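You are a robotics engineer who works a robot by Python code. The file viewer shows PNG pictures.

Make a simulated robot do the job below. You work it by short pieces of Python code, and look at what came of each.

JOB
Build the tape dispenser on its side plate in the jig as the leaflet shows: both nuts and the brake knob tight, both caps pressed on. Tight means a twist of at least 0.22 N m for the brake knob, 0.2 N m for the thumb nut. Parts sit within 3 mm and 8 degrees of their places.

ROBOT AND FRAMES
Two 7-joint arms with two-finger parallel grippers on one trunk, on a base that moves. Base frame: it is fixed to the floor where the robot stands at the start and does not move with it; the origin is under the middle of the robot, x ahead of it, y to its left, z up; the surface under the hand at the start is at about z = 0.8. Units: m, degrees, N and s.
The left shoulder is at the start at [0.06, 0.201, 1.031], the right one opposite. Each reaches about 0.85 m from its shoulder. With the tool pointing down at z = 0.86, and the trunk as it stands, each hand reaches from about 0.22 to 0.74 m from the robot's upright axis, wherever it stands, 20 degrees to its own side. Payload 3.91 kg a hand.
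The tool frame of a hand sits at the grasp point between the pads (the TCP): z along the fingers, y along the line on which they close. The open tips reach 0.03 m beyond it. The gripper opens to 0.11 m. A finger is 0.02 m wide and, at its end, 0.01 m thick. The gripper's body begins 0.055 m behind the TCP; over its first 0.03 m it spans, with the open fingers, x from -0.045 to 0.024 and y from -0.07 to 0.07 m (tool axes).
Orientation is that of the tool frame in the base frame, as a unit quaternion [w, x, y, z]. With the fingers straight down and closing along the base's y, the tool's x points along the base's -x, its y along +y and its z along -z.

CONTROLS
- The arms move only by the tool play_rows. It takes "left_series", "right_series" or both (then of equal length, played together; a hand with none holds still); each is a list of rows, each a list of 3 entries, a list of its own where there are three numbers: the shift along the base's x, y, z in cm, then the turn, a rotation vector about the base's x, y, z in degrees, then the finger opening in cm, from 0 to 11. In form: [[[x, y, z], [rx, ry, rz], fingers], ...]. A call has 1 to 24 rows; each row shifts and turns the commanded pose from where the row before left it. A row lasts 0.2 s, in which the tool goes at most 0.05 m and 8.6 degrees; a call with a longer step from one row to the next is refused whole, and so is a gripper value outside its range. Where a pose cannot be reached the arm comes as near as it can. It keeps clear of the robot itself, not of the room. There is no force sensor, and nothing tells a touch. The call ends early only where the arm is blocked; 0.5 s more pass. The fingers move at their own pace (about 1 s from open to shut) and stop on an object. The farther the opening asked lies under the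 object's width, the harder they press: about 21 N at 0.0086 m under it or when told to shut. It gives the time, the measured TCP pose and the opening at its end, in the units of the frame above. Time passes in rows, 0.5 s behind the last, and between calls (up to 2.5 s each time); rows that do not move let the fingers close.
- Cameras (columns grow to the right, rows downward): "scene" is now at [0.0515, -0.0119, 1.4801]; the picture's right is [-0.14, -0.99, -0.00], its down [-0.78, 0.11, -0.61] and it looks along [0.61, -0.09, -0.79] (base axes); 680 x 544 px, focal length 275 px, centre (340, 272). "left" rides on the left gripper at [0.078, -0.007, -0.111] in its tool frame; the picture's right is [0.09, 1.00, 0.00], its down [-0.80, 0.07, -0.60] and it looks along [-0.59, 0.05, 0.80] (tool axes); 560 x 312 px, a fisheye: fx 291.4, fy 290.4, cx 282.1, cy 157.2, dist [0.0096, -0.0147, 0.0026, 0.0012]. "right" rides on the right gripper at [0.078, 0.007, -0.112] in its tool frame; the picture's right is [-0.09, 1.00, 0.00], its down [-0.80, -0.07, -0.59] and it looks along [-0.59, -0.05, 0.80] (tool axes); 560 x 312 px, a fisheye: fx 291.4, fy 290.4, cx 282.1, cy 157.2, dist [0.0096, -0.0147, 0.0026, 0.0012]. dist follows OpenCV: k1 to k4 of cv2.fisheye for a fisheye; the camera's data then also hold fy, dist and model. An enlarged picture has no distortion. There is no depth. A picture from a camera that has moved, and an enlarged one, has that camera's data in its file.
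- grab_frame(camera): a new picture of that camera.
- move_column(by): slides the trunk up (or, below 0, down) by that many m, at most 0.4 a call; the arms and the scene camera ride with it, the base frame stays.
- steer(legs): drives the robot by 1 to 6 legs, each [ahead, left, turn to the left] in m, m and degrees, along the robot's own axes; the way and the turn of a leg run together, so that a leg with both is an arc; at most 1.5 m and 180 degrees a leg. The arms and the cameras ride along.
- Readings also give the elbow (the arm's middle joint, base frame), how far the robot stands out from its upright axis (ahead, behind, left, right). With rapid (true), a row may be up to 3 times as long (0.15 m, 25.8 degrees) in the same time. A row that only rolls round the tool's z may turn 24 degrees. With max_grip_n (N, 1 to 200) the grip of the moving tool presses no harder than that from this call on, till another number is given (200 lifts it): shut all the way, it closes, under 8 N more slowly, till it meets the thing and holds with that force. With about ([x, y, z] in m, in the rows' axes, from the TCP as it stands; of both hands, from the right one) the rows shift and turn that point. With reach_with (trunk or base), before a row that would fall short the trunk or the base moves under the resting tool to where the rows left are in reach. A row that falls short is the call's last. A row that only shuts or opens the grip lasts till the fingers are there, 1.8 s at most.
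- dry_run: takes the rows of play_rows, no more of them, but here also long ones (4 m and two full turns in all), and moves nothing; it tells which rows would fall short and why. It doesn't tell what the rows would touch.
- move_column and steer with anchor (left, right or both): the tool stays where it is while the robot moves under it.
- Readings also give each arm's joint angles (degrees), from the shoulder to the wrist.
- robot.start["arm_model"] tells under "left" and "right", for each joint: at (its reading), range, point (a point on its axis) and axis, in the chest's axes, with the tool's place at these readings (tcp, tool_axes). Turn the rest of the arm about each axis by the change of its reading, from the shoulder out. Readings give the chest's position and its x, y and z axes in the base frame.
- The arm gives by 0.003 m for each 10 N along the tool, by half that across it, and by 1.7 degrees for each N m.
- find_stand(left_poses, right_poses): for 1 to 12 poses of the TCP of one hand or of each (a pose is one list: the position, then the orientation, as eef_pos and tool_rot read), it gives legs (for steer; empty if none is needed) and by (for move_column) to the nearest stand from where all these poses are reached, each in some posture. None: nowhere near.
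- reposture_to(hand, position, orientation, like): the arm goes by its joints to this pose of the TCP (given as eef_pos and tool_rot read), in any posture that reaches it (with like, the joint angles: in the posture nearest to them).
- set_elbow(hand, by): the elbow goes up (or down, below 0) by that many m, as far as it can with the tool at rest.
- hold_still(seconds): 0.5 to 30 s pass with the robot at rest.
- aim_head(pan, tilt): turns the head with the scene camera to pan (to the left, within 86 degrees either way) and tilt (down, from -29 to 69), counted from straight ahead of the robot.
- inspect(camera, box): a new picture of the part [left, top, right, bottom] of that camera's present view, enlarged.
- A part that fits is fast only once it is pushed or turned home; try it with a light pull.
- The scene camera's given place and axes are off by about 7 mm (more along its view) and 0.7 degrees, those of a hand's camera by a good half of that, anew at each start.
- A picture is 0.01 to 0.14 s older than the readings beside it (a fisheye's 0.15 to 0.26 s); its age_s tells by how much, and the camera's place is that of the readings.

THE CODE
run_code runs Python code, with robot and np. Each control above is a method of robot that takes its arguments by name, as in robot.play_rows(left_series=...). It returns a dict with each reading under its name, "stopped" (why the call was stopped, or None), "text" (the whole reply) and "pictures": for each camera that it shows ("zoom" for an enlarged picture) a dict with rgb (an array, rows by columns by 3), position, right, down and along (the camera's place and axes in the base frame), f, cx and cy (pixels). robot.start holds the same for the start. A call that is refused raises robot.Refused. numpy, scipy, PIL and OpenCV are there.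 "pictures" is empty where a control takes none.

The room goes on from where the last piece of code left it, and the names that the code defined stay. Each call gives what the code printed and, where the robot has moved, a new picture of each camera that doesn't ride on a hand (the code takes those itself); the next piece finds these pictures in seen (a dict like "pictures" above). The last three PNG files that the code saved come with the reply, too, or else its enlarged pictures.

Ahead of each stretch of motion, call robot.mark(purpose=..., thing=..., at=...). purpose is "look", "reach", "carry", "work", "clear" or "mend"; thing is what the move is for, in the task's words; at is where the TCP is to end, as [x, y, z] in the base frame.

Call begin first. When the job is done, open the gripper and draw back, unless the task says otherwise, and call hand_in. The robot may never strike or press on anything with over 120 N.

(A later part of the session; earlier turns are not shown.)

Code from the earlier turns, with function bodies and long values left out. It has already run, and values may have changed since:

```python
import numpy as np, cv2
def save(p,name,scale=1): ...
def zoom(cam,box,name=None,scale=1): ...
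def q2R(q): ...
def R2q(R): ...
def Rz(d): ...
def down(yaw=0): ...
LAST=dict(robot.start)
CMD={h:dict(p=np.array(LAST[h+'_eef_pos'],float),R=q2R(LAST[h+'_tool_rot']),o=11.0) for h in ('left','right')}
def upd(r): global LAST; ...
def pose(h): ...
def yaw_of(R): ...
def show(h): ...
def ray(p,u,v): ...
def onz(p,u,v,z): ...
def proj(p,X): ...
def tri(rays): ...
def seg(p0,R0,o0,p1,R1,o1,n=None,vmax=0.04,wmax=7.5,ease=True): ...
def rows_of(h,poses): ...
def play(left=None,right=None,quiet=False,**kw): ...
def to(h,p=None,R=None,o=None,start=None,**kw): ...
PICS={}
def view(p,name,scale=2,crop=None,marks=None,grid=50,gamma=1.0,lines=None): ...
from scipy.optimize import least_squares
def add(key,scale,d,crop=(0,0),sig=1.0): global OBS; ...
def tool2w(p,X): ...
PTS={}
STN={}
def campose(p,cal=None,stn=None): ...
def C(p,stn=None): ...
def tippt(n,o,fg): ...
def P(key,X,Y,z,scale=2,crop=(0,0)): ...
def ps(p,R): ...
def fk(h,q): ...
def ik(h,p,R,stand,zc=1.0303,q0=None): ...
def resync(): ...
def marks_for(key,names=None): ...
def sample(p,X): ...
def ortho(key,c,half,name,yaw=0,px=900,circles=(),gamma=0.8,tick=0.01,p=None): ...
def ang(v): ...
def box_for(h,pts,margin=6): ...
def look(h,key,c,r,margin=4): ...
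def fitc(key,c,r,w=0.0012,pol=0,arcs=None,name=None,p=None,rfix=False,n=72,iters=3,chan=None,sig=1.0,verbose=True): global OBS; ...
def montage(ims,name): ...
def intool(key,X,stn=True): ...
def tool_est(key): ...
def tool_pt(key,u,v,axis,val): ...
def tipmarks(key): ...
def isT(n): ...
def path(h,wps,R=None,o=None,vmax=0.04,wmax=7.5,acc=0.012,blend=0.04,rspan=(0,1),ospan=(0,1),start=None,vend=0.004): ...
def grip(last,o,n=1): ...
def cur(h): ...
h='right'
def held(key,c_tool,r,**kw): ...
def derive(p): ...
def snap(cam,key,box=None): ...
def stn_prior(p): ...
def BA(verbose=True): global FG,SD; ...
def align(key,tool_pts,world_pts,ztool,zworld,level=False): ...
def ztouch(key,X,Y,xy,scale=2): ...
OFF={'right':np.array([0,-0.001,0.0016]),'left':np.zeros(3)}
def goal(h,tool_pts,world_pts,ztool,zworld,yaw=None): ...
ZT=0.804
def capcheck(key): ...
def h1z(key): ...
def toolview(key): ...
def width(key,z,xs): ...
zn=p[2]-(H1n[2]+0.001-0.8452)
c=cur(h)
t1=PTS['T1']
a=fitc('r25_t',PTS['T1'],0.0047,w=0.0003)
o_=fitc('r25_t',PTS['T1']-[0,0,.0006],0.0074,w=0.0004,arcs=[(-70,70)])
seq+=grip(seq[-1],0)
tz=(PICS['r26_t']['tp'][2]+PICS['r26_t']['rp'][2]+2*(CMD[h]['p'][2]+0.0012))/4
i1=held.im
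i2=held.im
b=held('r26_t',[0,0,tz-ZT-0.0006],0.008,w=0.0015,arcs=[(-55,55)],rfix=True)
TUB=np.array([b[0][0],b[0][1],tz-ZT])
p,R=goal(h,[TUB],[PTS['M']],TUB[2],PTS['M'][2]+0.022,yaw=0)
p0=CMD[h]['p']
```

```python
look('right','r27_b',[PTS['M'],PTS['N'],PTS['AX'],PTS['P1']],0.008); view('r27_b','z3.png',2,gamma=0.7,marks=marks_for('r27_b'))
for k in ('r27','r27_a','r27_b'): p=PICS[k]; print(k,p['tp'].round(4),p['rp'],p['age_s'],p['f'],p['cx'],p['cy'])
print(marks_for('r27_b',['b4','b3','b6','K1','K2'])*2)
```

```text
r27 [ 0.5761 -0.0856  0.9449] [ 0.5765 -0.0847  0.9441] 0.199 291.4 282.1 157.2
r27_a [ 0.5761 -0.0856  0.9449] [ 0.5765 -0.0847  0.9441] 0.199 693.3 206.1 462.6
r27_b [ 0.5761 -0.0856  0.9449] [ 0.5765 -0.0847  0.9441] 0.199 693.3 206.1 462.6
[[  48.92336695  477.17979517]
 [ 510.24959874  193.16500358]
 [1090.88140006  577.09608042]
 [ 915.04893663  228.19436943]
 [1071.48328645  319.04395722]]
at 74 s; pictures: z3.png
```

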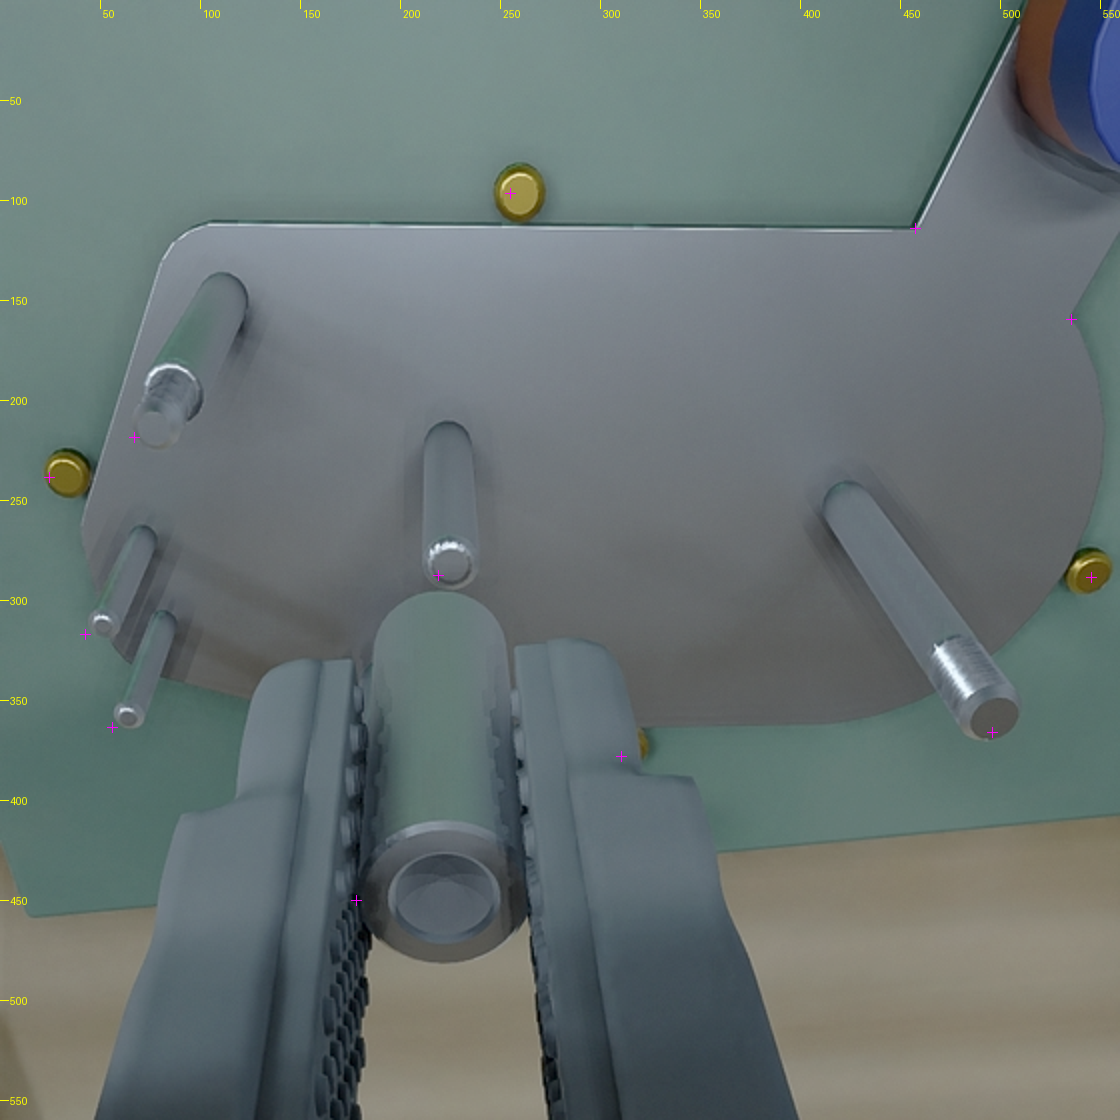

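```python
r=robot.hold_still(seconds=0.5); upd(r); show('right')
look('right','r28_a',[PTS['M'],PTS['N'],PTS['AX'],PTS['P1']],0.008); view('r28_a','z3.png',2,gamma=0.7,marks=marks_for('r28_a'))
p=PICS['r28_a']; print(p['tp'].round(4),p['rp'],p['age_s'],p['f'],p['cx'],p['cy'])
for k,v in STN.items():
    if k[0]=='right': print(k,np.degrees(v[:3]).round(2),(v[3:]*1000).round(1))
```

```text
right pos [ 0.5765 -0.0851  0.9442] cmd-diff mm [1.3 0.8 1.1] yaw -0.0 z [ 0.     0.004 -1.   ] rotdiff [0.23 0.   0.  ] open 0.0153 J [-5.3, 35.8, 5.9, 88.3, -26.5, 62.3, 54.0] t 74.2
[ 0.5761 -0.0859  0.9451] [ 0.5765 -0.0851  0.9442] 0.176 693.3 206.1 462.6
('right', 2.4) [0.05 0.03 0.01] [0.5 0.5 0.5]
('right', 5.7) [-0.03 -0.06  0.06] [-0.2  0.4 -1.1]
('right', 10.4) [-0.   -0.05 -0.03] [-0.3 -1.  -0.4]
('right', 11.9) [-0.04  0.01  0.13] [0.2 0.3 0.5]
('right', 16.7) [ 0.03  0.01 -0.02] [-0.   0.6  0. ]
('right', 19.9) [-0.06 -0.01  0.08] [-0.3  0.6 -0.1]
('right', 24.4) [-0.01 -0.01 -0.09] [-0.4 -0.2  0.1]
('right', 32.8) [ 0.04  0.03 -0.03] [-0.8  0.4  0.2]
('right', 37.7) [ 0.02 -0.13 -0.15] [0.6 0.  0.5]
('right', 39.6) [-0.01 -0.02 -0.03] [ 0.4  0.2 -0. ]
('right', 44.4) [-0.03 -0.05 -0.14] [-0.2  0.6  0.5]
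('right', 54.1) [-0.08 -0.04 -0.04] [-0.2 -0.  -0.3]
('right', 61.1) [-0.03 -0.05 -0.04] [-0.   1.7 -0.1]
('right', 62.0) [-0.07 -0.01 -0.08] [-0.5  0.3 -0.1]
('right', 69.4) [ 0.02 -0.05  0.04] [-0.3  0.8  0.2]
at 74 s; pictures: scene, z3.png
```

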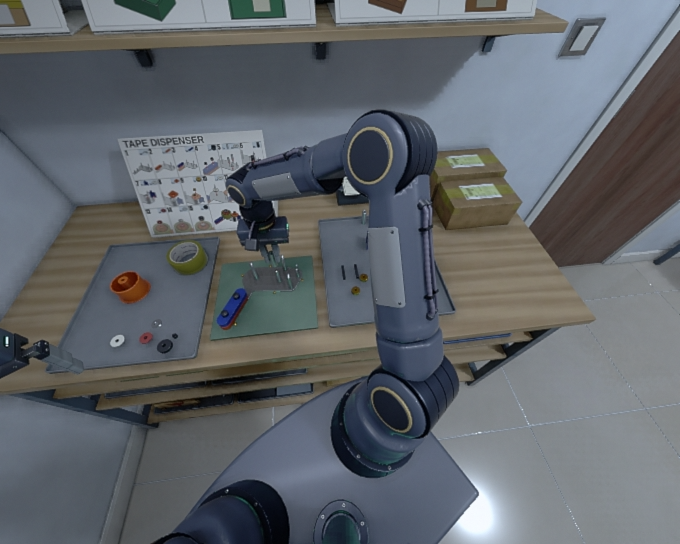

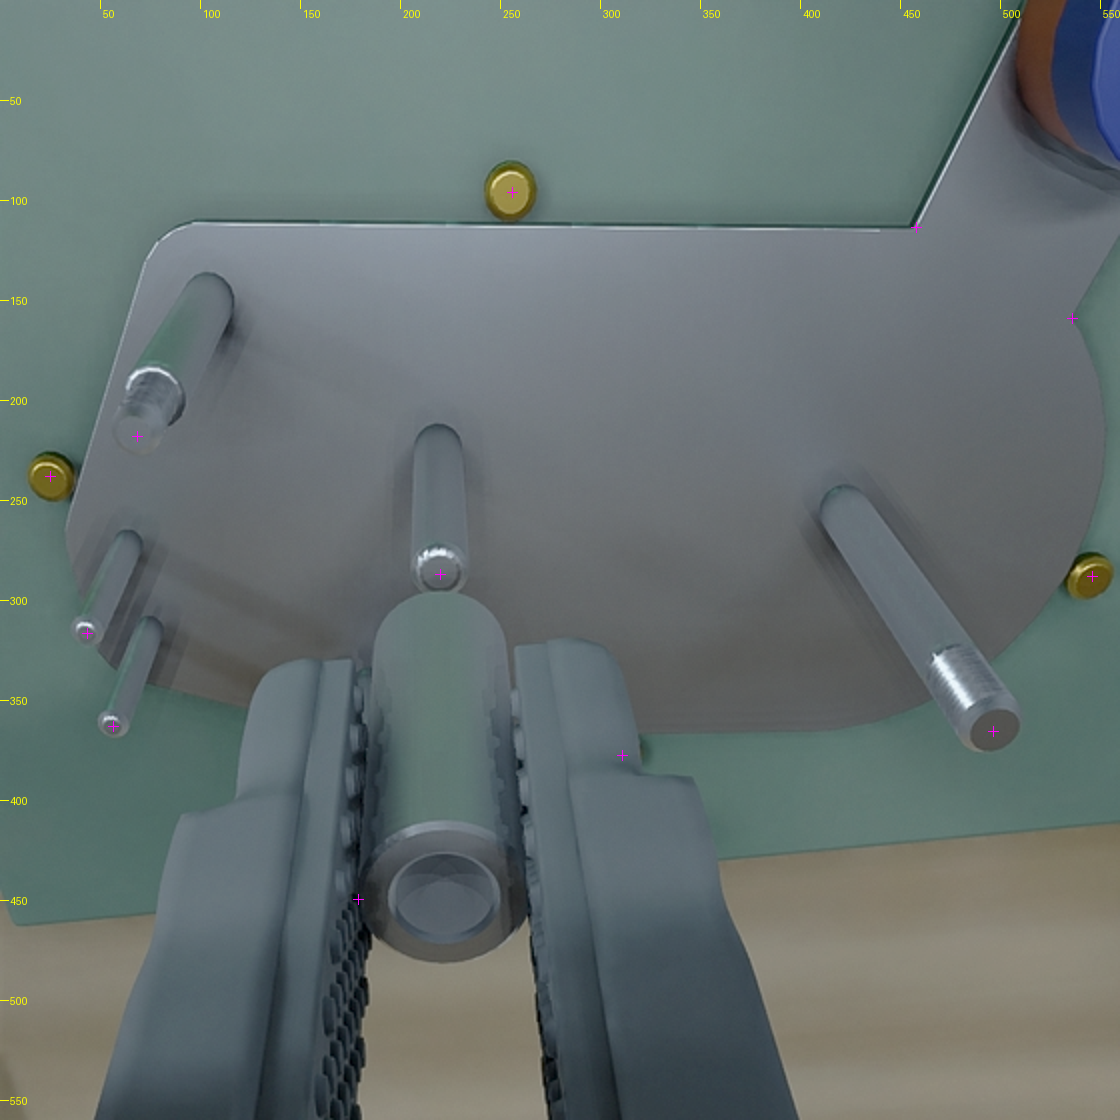

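```python
def settle(seq,n=2): return list(seq)+[seq[-1]]*n
def locate(obs,sxy=0.0012,sz=0.0005,verbose=True):
    """set this station's pose from marks [(key,name,world point seen at the mark's height)], in the frame of the mapped marks"""
    p0=PICS[obs[0][0]]; st=(p0['cam'],p0['t']); mu,_=stn_prior(p0); uv=[proj(C(k),X) for k,n,X in obs]
    sg=np.array([.002,.002,.004,sxy,sxy,sz])
    def f(s):
        out=[]
        for (k,n,X),u in zip(obs,uv):
            p=C(k,stn=s); out.append((proj(p,PTS[n])-u)/p['f']*np.linalg.norm(X-p['position'])/0.0002)
        return np.concatenate(out+[(s-mu)/sg])
    so=least_squares(f,mu,x_scale=1e-3,loss='soft_l1'); STN[st]=so.x
    if verbose: print('located; residual mm',(so.fun[:-6]*0.2).round(2),'off',((tool_est(obs[0][0])[0]-p0['cp'])*1000).round(1),'tilt',tool_est(obs[0][0])[1].as_matrix()[:2,2].round(4))
RT=dict(M=0.0028,N=0.0019,F=0.0019,AX=0.0029,P1=0.0015,P2=0.0015)
def posts(h,tag,names,name='z1.png',w=0.0006):
    obs=[];ims=[]
    for n in names:
        k=tag+n; look(h,k,PTS[n],0.006); c,r=fitc(k,PTS[n],RT.get(n,0.0028),w=w); obs.append((k,n,c)); ims.append(ortho(k,c,0.006,None,px=260,circles=[(c,r)],tick=.002))
    montage(ims,name); return obs
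obs=posts('right','r28',['M','N','AX','P1','P2'])
look('right','r28_t',[CMD[h]['p']+CMD[h]['R'].apply([0,0,z]) for z in (0,0.055)],0.01)
t=held('r28_t',[-0.0009,0,0.0011],0.0051,w=0.0003); i1=held.im
b=held('r28_t',[-0.001,0,0.0525],0.008,w=0.001,arcs=[(-55,55)],rfix=True); montage([i1,held.im],'z2.png')
```

```text
fit r28M [ 0.57674 -0.08586  0.86913] d 5.47 mad 0.059 n 70
fit r28N [ 0.55047 -0.11985  0.88336] d 4.00 mad 0.020 n 71
fit r28AX [ 0.59283 -0.01817  0.89441] d 5.92 mad 0.014 n 72
fit r28P1 [ 0.58821 -0.14075  0.85245] d 2.61 mad 0.044 n 72
fit r28P2 [ 0.60424 -0.1403   0.85255] d 2.70 mad 0.036 n 72
held [-1.25 -0.07  1.1 ] d 10.34
held [-0.95 -0.17 52.5 ] d 16.00
at 74 s; pictures: z1.png, z2.png
```

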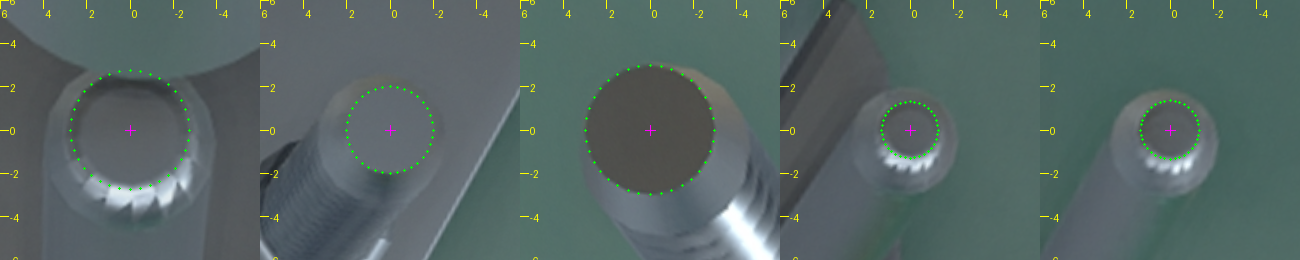

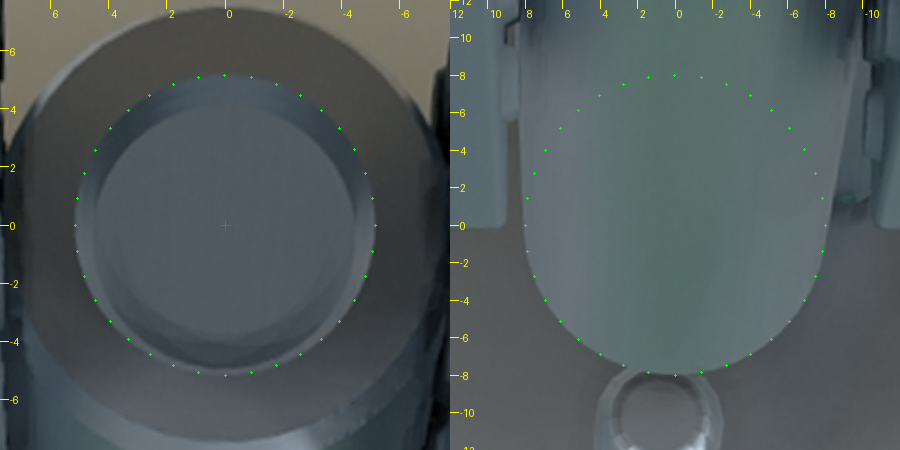

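```python
ZP=0.8146
def insert(h,p,R,zend,depth=0.007,gap=0.002,check=0.0032,vmax=0.012):
    """p: pose with the part's bottom 'gap' above the post top; enter by depth, go on to zend if the arm followed"""
    e0=LAST[h+'_eef_pos'][2]-CMD[h]['p'][2]
    p1=np.array(p)-[0,0,gap+depth]
    seq=path(h,[p+[0,0,0.002],p],R=R,vmax=0.008,acc=0.003,blend=0.002,vend=0.002,rspan=(0,.8)) if CMD[h]['p'][2]>p[2]+0.004 else path(h,[p],R=R,vmax=0.003,acc=0.002,vend=0.002)
    seq+=seg(p,R,seq[-1][2],p1,R,seq[-1][2],n=int(np.ceil((gap+depth)/0.003)),ease=False)
    r=play(**{h:seq}); e1=LAST[h+'_eef_pos'][2]-CMD[h]['p'][2]
    if r['stopped'] or e1-e0>check: print('DID NOT FOLLOW',e0,e1); return False
    if zend is not None and zend<p1[2]: r=play(**{h:path(h,[[p1[0],p1[1],zend]],vmax=vmax,acc=0.003,vend=0.002)})
    return True
locate(obs)
TUB=np.array([-0.00105,-0.00015,0.0531])
p,R=align('r28M',[TUB],[PTS['M']],TUB[2],PTS['M'][2]+0.002)
ok=insert(h,p,R,p[2]-(PTS['M'][2]+0.002-ZP)+0.0005)
view(snap('right','r29'),'z1.png',2,gamma=0.8)
```

```text
located; residual mm [-0.12 -0.1   0.17  0.13  0.04  0.01 -0.07 -0.02 -0.02 -0.  ] off [1.4 0.1 1.6] tilt [0.0007 0.002 ]
shift mm [ -0.84   0.1  -20.44] turn 0.00
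right pos [ 0.5738 -0.086   0.9153] cmd-diff mm [-0.5 -0.2  1.7] yaw -0.1 z [ 0.002  0.002 -1.   ] rotdiff [ 0.11 -0.11 -0.11] open 0.0153 J [-4.8, 38.3, 4.9, 90.2, -27.5, 57.8, 54.9] t 76.7
right pos [ 0.5745 -0.0859  0.8669] cmd-diff mm [ 0.2 -0.1  0.3] yaw -0.0 z [ 0.     0.004 -1.   ] rotdiff [0.23 0.   0.  ] open 0.0153 J [-3.9, 42.9, 3.2, 91.9, -29.0, 51.0, 56.0] t 78.4
at 78 s; pictures: scene, z1.png
```

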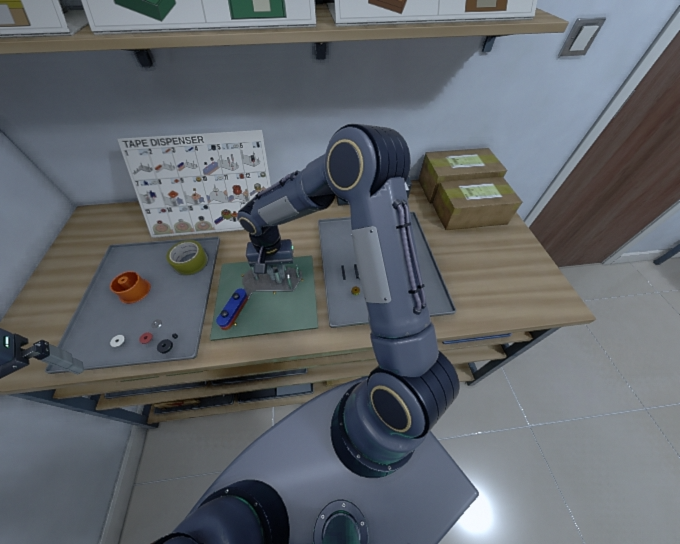

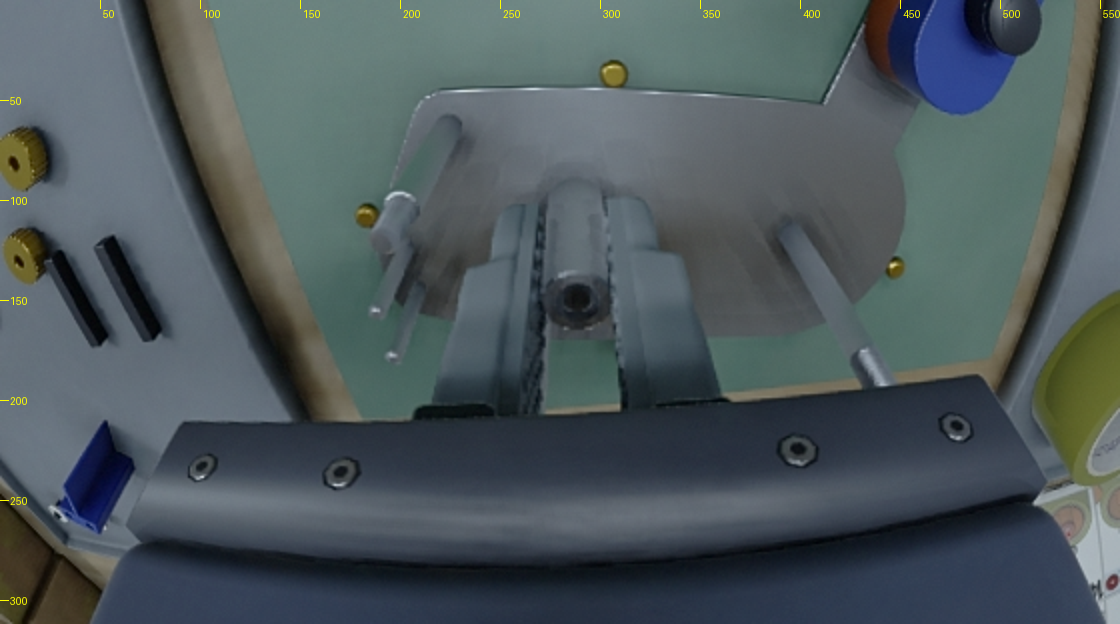

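```python
robot.mark(purpose='clear',thing='steel sleeve',at=[0.575,-0.086,0.93])
r=play(right=grip(cur(h),2.8),quiet=True)
look('right','r30_t',PTS['M'],0.012); view('r30_t','z3.png',1.2,gamma=0.7)
t2=PTS['T2']; print(t2)
robot.mark(purpose='reach',thing='steel sleeve',at=[t2[0],t2[1],0.856])
p0=CMD[h]['p']
r=play(right=settle(path(h,[[p0[0],p0[1],0.945],[t2[0]-0.005,t2[1]+0.005,0.935],[t2[0]-0.0005,t2[1]+0.001,0.892]],blend=0.035)))
view(snap('right','r31'),'z1.png',2,gamma=0.8)
look('right','r31_t',[PTS['T2'],[*PTS['T2'][:2],ZT]],0.012); view('r31_t','z2.png',1.8,gamma=0.7,marks=marks_for('r31_t',['T2']))
```

```text
[ 0.8059491  -0.3690533   0.85701454]
right pos [ 0.8058 -0.3669  0.8934] cmd-diff mm [0.4 1.2 1.4] yaw -0.1 z [ 0.     0.004 -1.   ] rotdiff [ 0.23  0.   -0.11] open 0.0281 J [30.5, 52.8, 4.5, 42.7, -21.8, 75.6, 5.8] t 83.0
at 83 s; pictures: scene, z3.png, z1.png, z2.png
```

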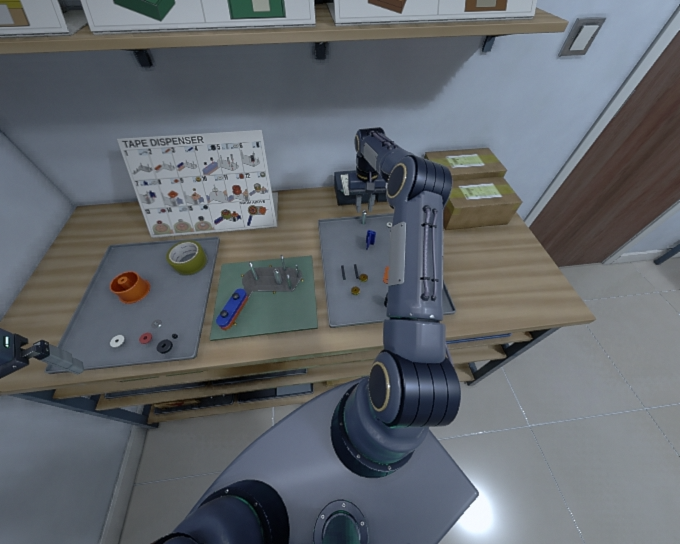

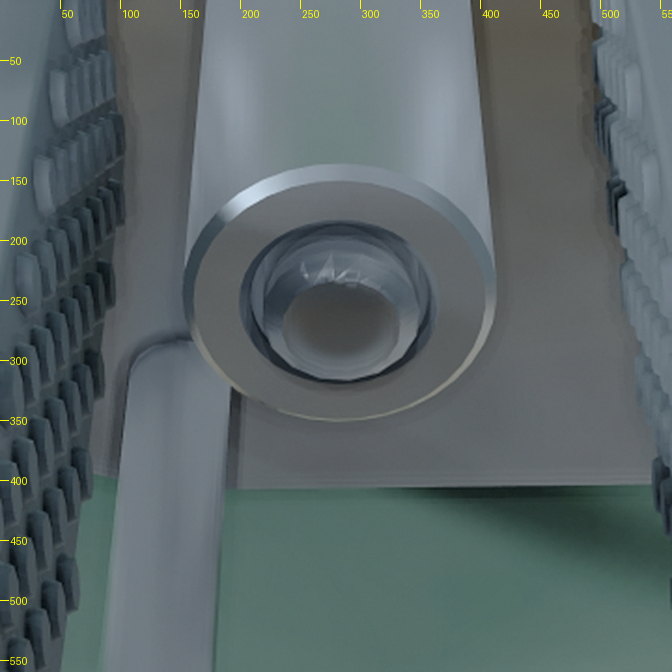

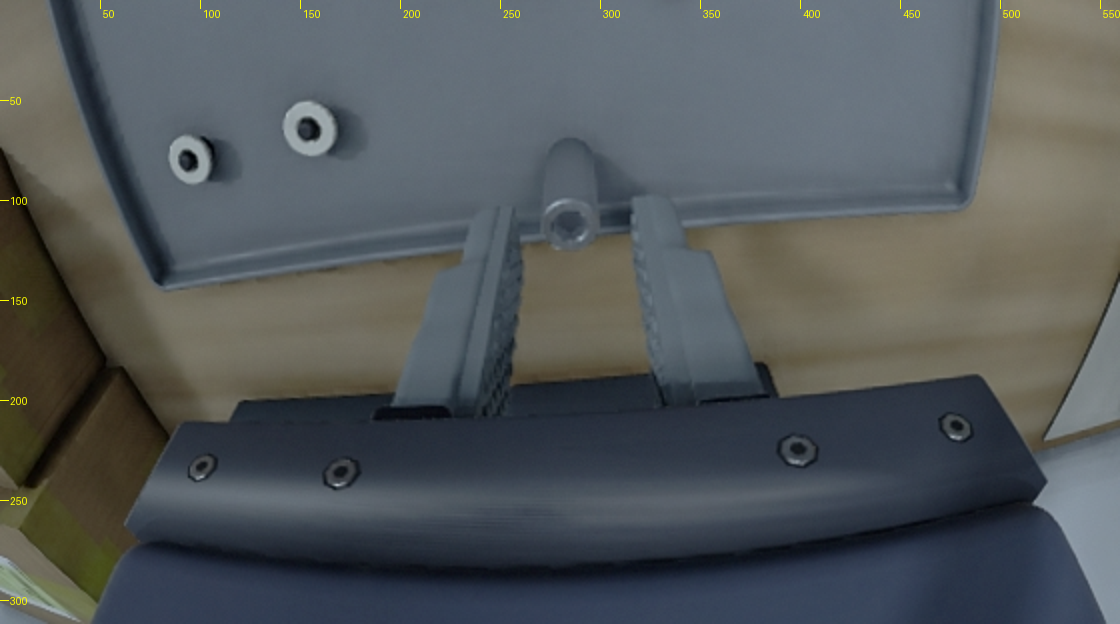

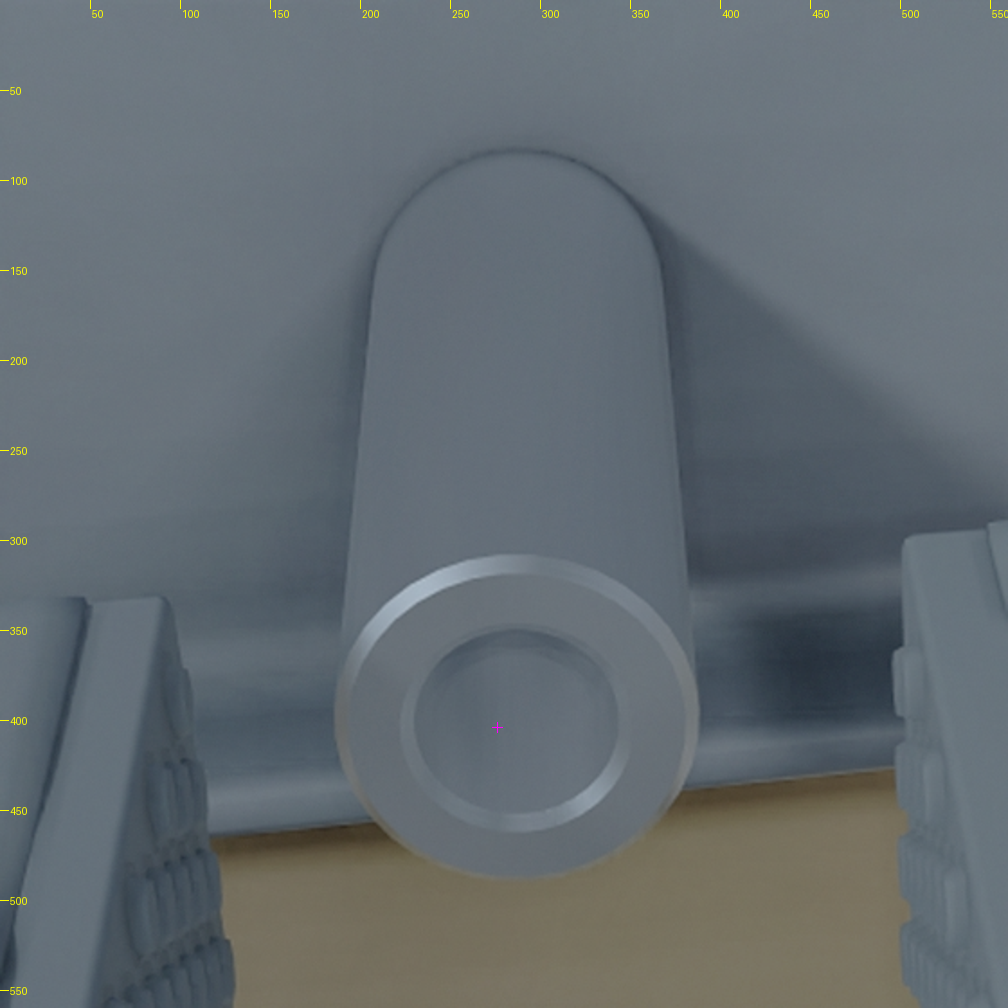

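```python
a=fitc('r31_t',P('r31_t',516,728,0.856,1.8),0.00515,w=0.0003)
b=fitc('r31_t',[*a[0][:2],ZT+0.0006],0.008,w=0.001,arcs=[(-50,50)],rfix=True)
look('right','r31_w',[PTS['W1'],PTS['W2']],0.014); view('r31_w','z1.png',2,gamma=0.7,marks=marks_for('r31_w',['W1','W2']))
p,R=align('r31_t',[[0,0,0]],[(a[0]+b[0])/2],0.001,0.856)
seq=path(h,[p+[0,0,0.02],p],R=R,o=2.4,acc=0.008,blend=0.005); seq+=grip(seq[-1],0)
r=play(right=seq)
look('right','r32_t',[CMD[h]['p']+CMD[h]['R'].apply([0,0,z]) for z in (0,0.055)],0.011)
tz=(PICS['r32_t']['tp'][2]+PICS['r32_t']['rp'][2]+2*(CMD[h]['p'][2]+0.0012))/4; print(tz)
b=held('r32_t',[0,0,tz-ZT-0.0006],0.008,w=0.002,arcs=[(-55,55)],rfix=True); i1=held.im
t=held('r32_t',[b[0][0],b[0][1],tz-0.856],0.00515,w=0.0004); montage([i1,held.im],'z2.png')
TUB=np.array([b[0][0],b[0][1],tz-ZT]); OFF['right']=np.array([0.0006,0.0002,0.0013])
p,R=goal(h,[TUB],[PTS['F']],TUB[2],PTS['F'][2]+0.022,yaw=0)
robot.mark(purpose='carry',thing='steel sleeve',at=[p[0],p[1],0.867])
p0=CMD[h]['p']
r=play(right=settle(path(h,[[p0[0]-0.01,p0[1]+0.01,0.965],[p[0]+0.004,p[1]-0.006,0.975],p],R=R,blend=0.05,vend=0.002)))
view(snap('right','r33'),'z3.png',2,gamma=0.8,marks=marks_for('r33'))
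```

```text
fit r31_t [ 0.80663 -0.3683   0.856  ] d 10.25 mad 0.012 n 68
fit r31_t [ 0.80684 -0.36802  0.8046 ] d 16.00 mad 0.054 n 21
shift mm [  1.27  -1.6  -35.88] turn 0.00
right pos [ 0.8061 -0.3688  0.8575] cmd-diff mm [-0.6  0.9  1.4] yaw -0.0 z [ 0.     0.002 -1.   ] rotdiff [0.11 0.   0.  ] open 0.015 J [31.6, 55.6, 4.1, 43.7, -21.8, 71.6, 5.7] t 84.7
0.8571862413779232
held [-0.    0.14 52.59] d 16.00
held [-0.23 -0.07  1.19] d 10.21
right pos [ 0.6189 -0.1012  0.9585] cmd-diff mm [0.5 0.4 0.6] yaw 0.1 z [ 0.002 -0.002 -1.   ] rotdiff [-0.11 -0.11  0.11] open 0.015 J [-2.2, 37.3, 5.4, 80.4, -25.4, 66.9, 47.6] t 88.0
at 88 s; pictures: scene, z1.png, z2.png, z3.png
```

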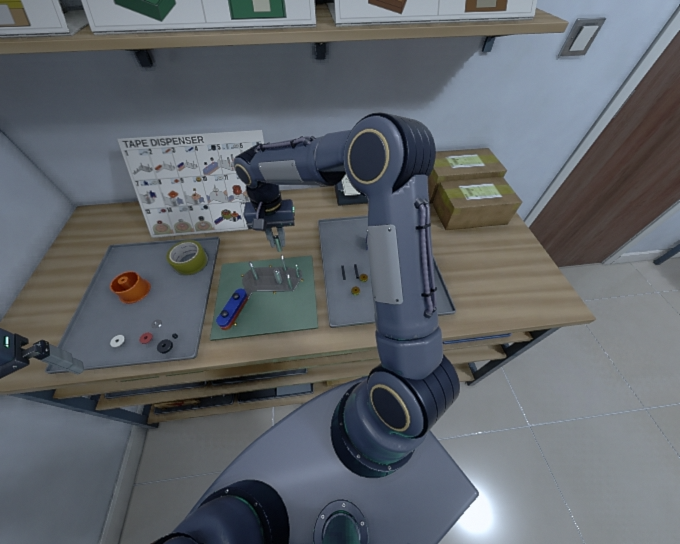

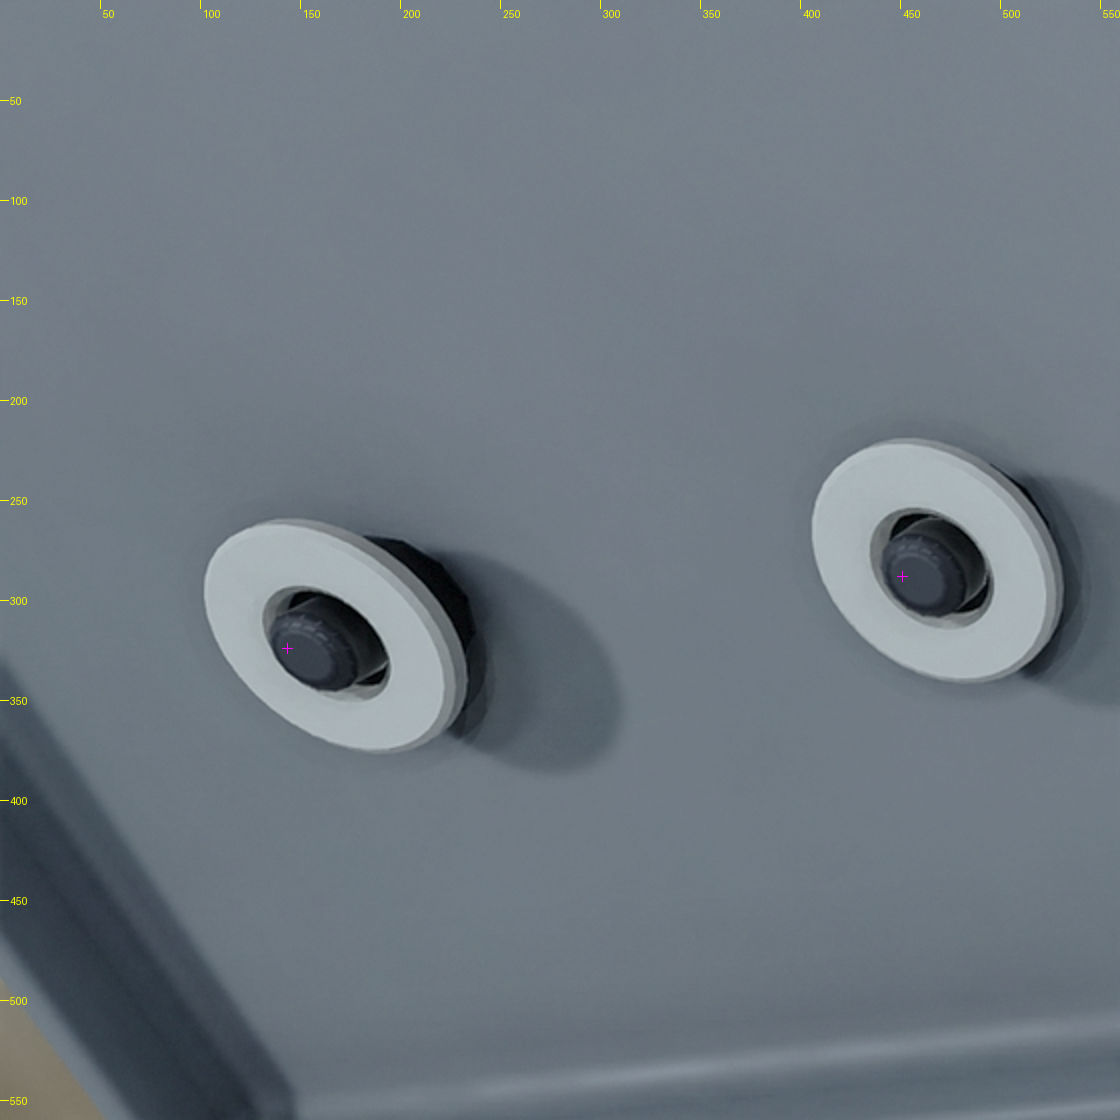

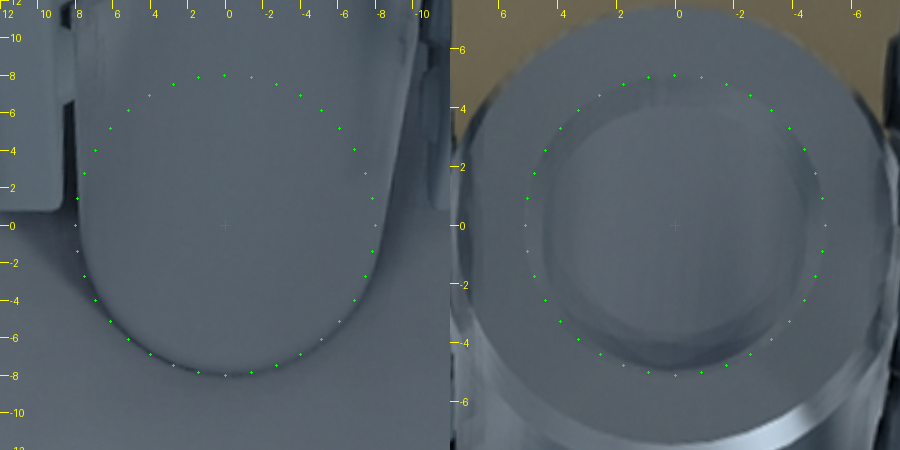

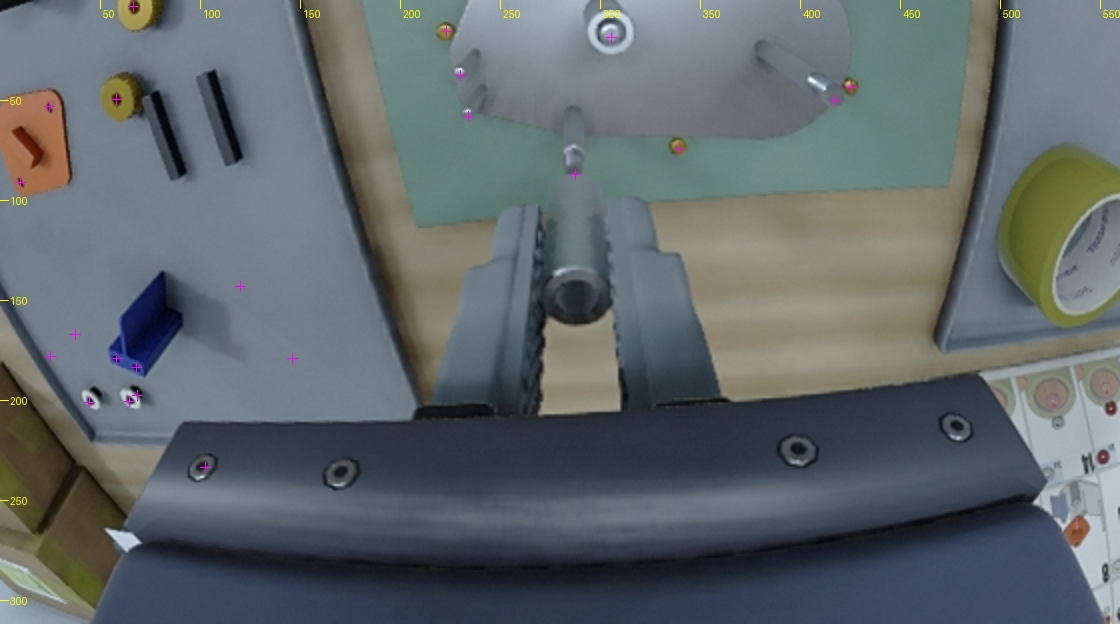

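```python
add('r31_w',2,dict(W1=(922,581),W2=(308,658)),sig=2)
RT.update(N=0.002,F=0.002,AX=0.00296,P1=0.00133,P2=0.00133,M=0.00275)
def posts(h,tag,names,name='z1.png',w=0.0013):
    obs=[];ims=[]
    for n in names:
        k=tag+n; look(h,k,PTS[n],0.006); p=C(k); r=RT.get(n,0.0028); best=None
        # coarse search for the flat top's rim
        an=np.radians(np.arange(0,360,10)); D=np.stack([np.cos(an),np.sin(an),0*an],1); g=np.arange(-w,w+1e-9,0.0001)
        G=np.stack(np.meshgrid(g,g,[0.0],indexing='ij'),-1).reshape(-1,3); Cc=PTS[n]+G
        A=np.log(sample(p,Cc[:,None,:]+(r-0.00015)*D)+12); B=np.log(sample(p,Cc[:,None,:]+(r+0.00015)*D)+12); Ai=np.log(sample(p,Cc[:,None,:]+(r*0.6)*D)+12)
        sc=np.sqrt(np.linalg.norm(A-B,axis=2)).mean(1)-0.5*np.sqrt(np.linalg.norm(Ai-Ai.mean(1,keepdims=True),axis=2)).mean(1)
        c,r=fitc(k,Cc[sc.argmax()],r,w=0.0003); obs.append((k,n,c)); ims.append(ortho(k,c,0.006,None,px=260,circles=[(c,r)],tick=.002))
    montage(ims,name); return obs
obs=posts('right','r33',['F','M','AX','P1','P2'])
locate(obs)
print('F in tool',(intool('r33F',PTS['F'])*1000).round(2))
```

```text
fit r33F [ 0.61993 -0.10218  0.88397] d 4.03 mad 0.092 n 72
fit r33M [ 0.57566 -0.0856   0.86913] d 5.64 mad 0.038 n 72
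fit r33AX [ 0.59188 -0.01804  0.89441] d 5.97 mad 0.023 n 69
fit r33P1 [ 0.58715 -0.14071  0.85245] d 2.29 mad 0.036 n 72
fit r33P2 [ 0.60328 -0.14019  0.85255] d 2.52 mad 0.037 n 71
located; residual mm [ 0.61 -1.88 -0.31  0.07  0.07  0.13 -0.01  0.05 -0.06 -0.04] off [-0.2  0.7  1.3] tilt [ 0.0014 -0.0019]
F in tool [-0.67 -0.21 75.15]
at 88 s; pictures: z1.png
```

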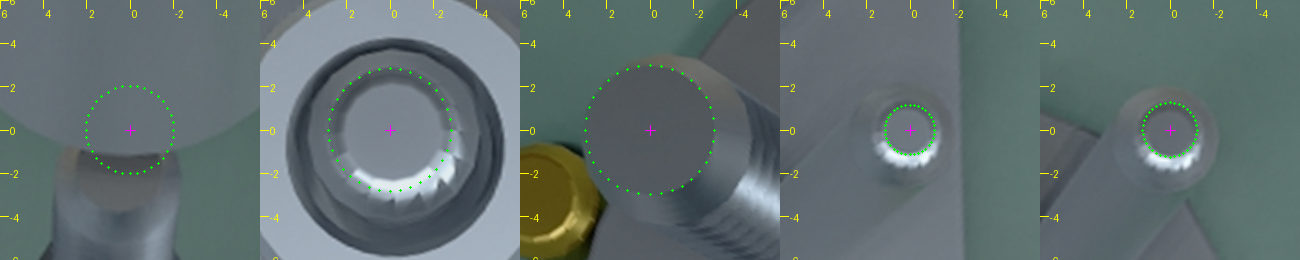

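```python
locate(obs[1:])
f=fitc('r33F',PTS['F'],0.002,w=0.0004,arcs=[(-70,70)],rfix=True); print((f[0]-PTS['F'])*1000)
p,R=align('r33F',[[-0.0001,0.00005,0]],[(PTS['F']+f[0])/2],TUB[2],PTS['F'][2]+0.002)
zend=p[2]-(PTS['F'][2]+0.002-ZP)+0.0007
ok=insert(h,p,R,None,depth=0.007)
if ok: 
    c=cur(h); e0=LAST['right_eef_pos'][2]-c[0][2]
    r=play(right=path(h,[c[0]-[0,0,0.013]],vmax=0.005,acc=0.003,vend=0.003)); ok=LAST['right_eef_pos'][2]-CMD[h]['p'][2]<0.004
if ok: r=play(right=path(h,[[p[0],p[1],zend]],vmax=0.012,acc=0.003,vend=0.002))
view(snap('right','r34'),'z1.png',2,gamma=0.8)
```

```text
located; residual mm [-0.23  0.03 -0.    0.04  0.12  0.01  0.06 -0.1 ] off [1.  0.6 0.9] tilt [ 0.0017 -0.0011]
fit r33F [ 0.61874 -0.10101  0.88397] d 4.00 mad 0.046 n 29
[-0.31089666  0.28547199  0.        ]
shift mm [ -0.79  -0.15 -19.59] turn 0.00
right pos [ 0.6164 -0.102   0.9313] cmd-diff mm [-1.3 -0.2  2. ] yaw 0.1 z [ 0.002  0.    -1.   ] rotdiff [ 0.   -0.11  0.11] open 0.015 J [-1.5, 39.2, 4.6, 82.5, -26.1, 62.6, 48.1] t 89.9
right pos [ 0.6179 -0.1001  0.9213] cmd-diff mm [0.2 1.7 5. ] yaw -0.1 z [ 0.006 -0.002 -1.   ] rotdiff [-0.11 -0.34 -0.11] open 0.015 J [-0.5, 40.1, 5.8, 82.9, -27.6, 61.5, 49.2] t 90.8
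at 91 s; pictures: scene, z1.png
```

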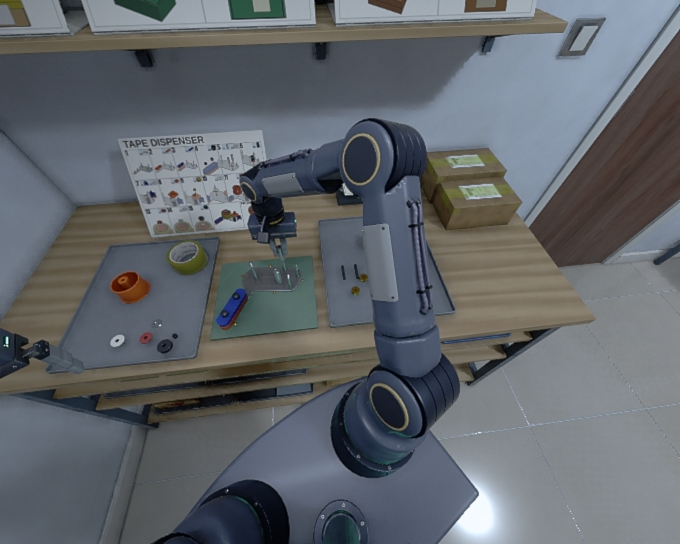

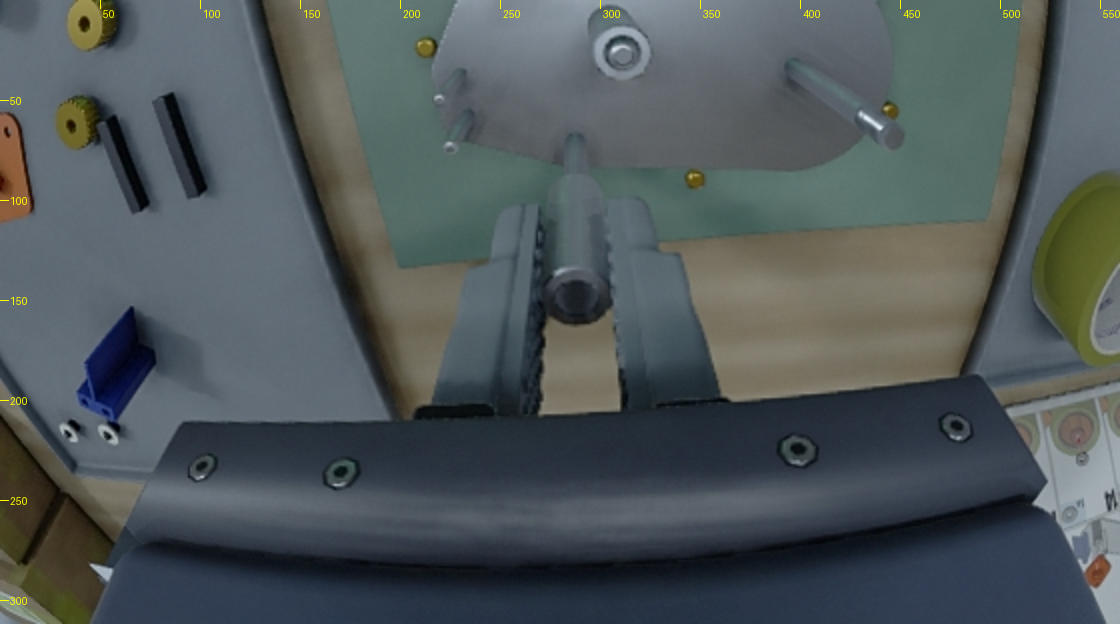

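```python
obs=posts('right','r34',['M','AX','P1','P2'],w=0.002); locate(obs,sz=0.001)
print('F in tool',(intool('r34M',PTS['F'])*1000).round(2))
look('right','r34_t',[CMD[h]['p']+CMD[h]['R'].apply([0,0,z]) for z in (0,0.11)],0.011); view('r34_t','z2.png',2,gamma=0.7)
b=held('r34_t',[0,0,0.0526],0.008,w=0.001,arcs=[(-70,70)],rfix=True); i1=held.im
t=held('r34_t',[b[0][0],b[0][1],0.0012],0.00515,w=0.0004); i2=held.im
zb=intool('r34M',[*PTS['F'][:2],ZP]); g=held('r34_t',zb,0.004,w=0.001,arcs=[(-70,70)],rfix=True); montage([i1,i2,held.im],'z3.png')
```

```text
fit r34M [ 0.5763  -0.08617  0.86913] d 5.52 mad 0.068 n 69
fit r34AX [ 0.59288 -0.0182   0.89441] d 5.92 mad 0.018 n 71
fit r34P1 [ 0.58836 -0.14063  0.85245] d 2.44 mad 0.021 n 72
fit r34P2 [ 0.60438 -0.14011  0.85255] d 2.62 mad 0.052 n 72
located; residual mm [ 0.2   0.48 -0.03 -0.08 -0.08 -0.05 -0.06 -0.06] off [0.3 0.2 5.1] tilt [ 0.0052 -0.0023]
F in tool [-0.85  0.38 37.36]
held [-4.00e-02 -1.40e-01  5.26e+01] d 16.00
held [-0.24 -0.12  1.2 ] d 10.24
held [ -1.47   0.21 106.73] d 8.00
at 91 s; pictures: z1.png, z2.png, z3.png
```

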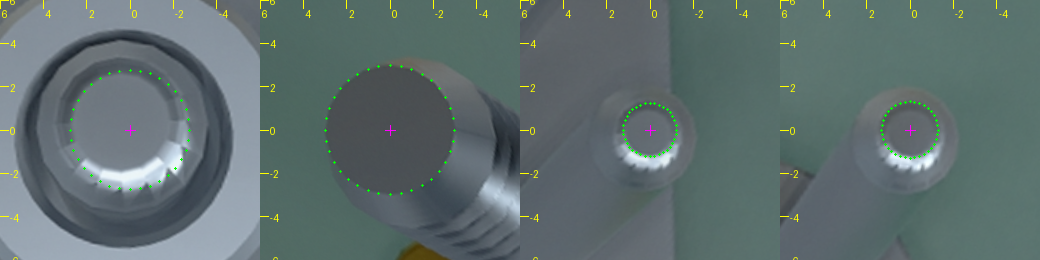

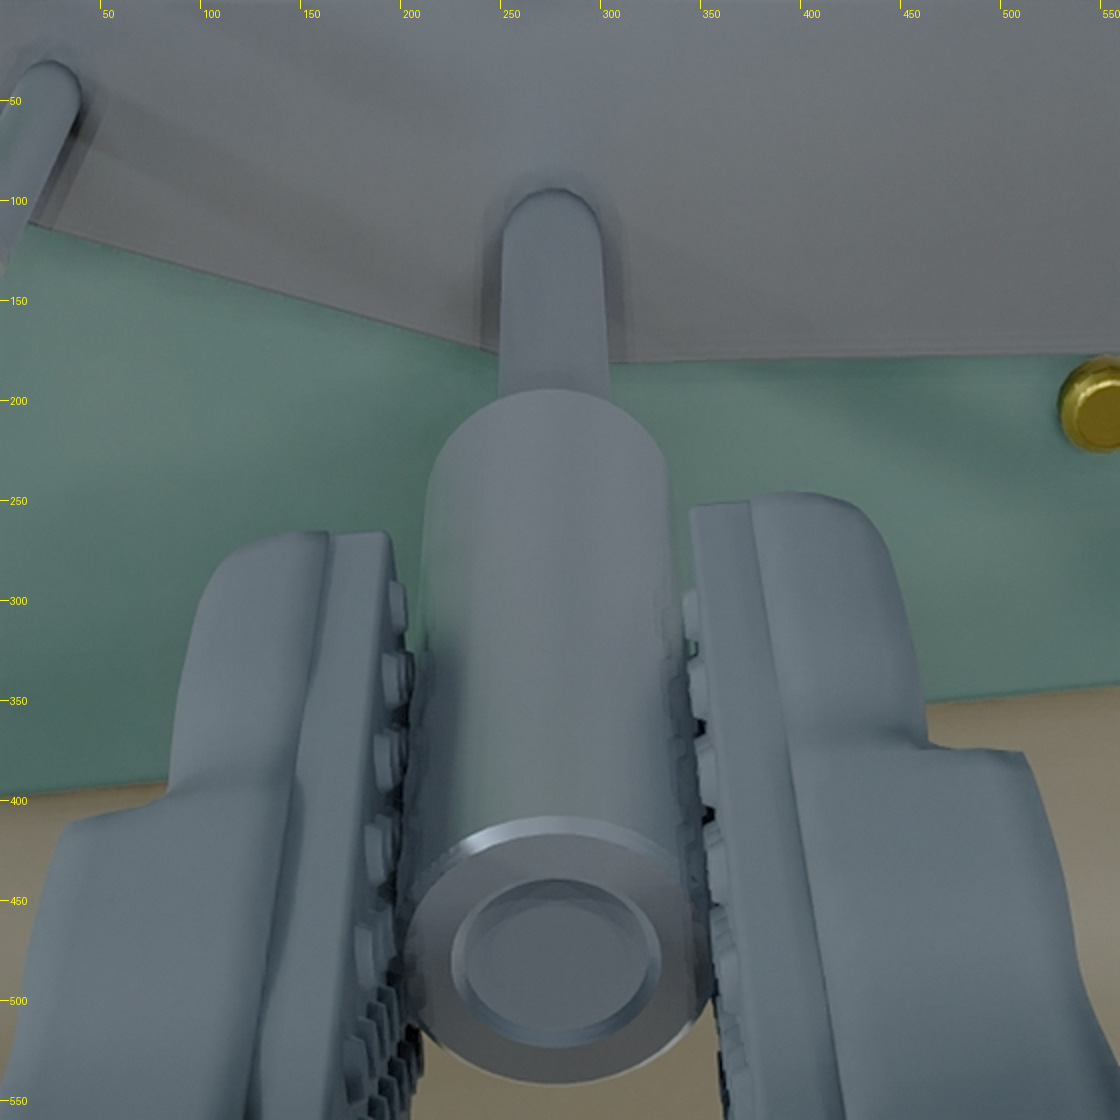

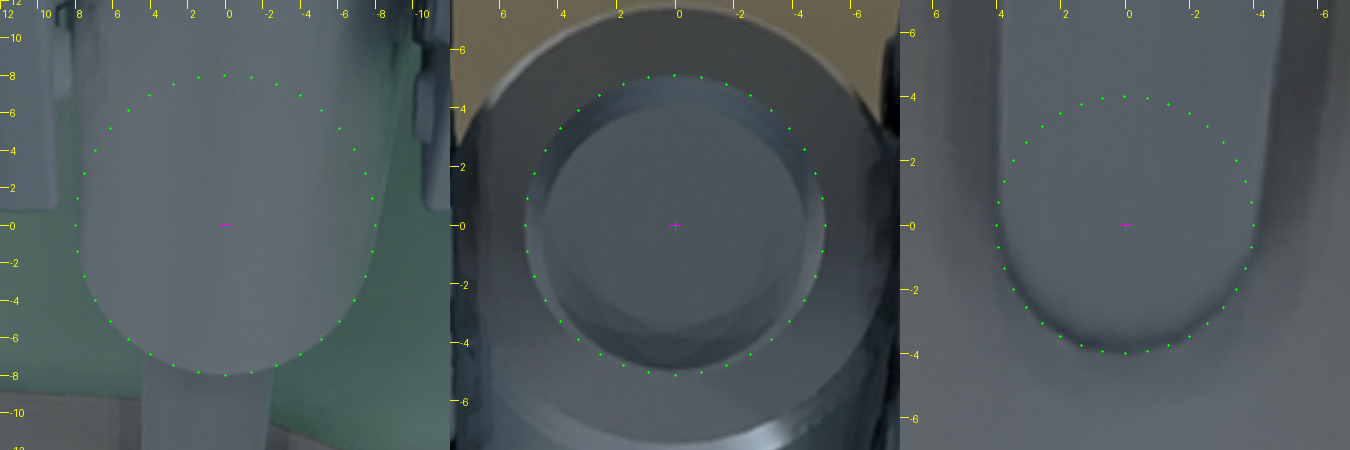

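```python
robot.mark(purpose='mend',thing='steel sleeve',at=[0.619,-0.101,0.867])
c=cur(h); d=c[1].apply([-0.0009,0.00045,0]); d[2]=0
pa=c[0]+[0,0,0.0048]; pb=pa+d
seq=[(pa,c[1],0),(pb,c[1],0),(pb,c[1],0)]+seg(pb,c[1],0,pb-[0,0,0.008],c[1],0,n=3,ease=False)
r=play(right=seq); ok=LAST['right_eef_pos'][2]-CMD[h]['p'][2]<0.004
if ok:
    robot.mark(purpose='carry',thing='steel sleeve',at=[0.619,-0.101,0.867])
    r=play(right=path(h,[[pb[0],pb[1],zend]],vmax=0.012,acc=0.003,vend=0.002))
view(snap('right','r35'),'z1.png',2,gamma=0.8)
```

```text
right pos [ 0.6185 -0.0999  0.9132] cmd-diff mm [-0.1  1.4  0.1] yaw -0.0 z [ 0.002  0.    -1.   ] rotdiff [ 0.   -0.11  0.  ] open 0.015 J [-0.2, 40.9, 5.7, 82.8, -27.5, 60.9, 49.0] t 92.5
right pos [ 0.6185 -0.1005  0.867 ] cmd-diff mm [-0.1  0.8 -0.6] yaw -0.0 z [ 0.002  0.    -1.   ] rotdiff [ 0.   -0.11  0.  ] open 0.015 J [0.7, 45.0, 4.1, 84.6, -28.7, 54.7, 49.9] t 94.3
at 94 s; pictures: scene, z1.png
```

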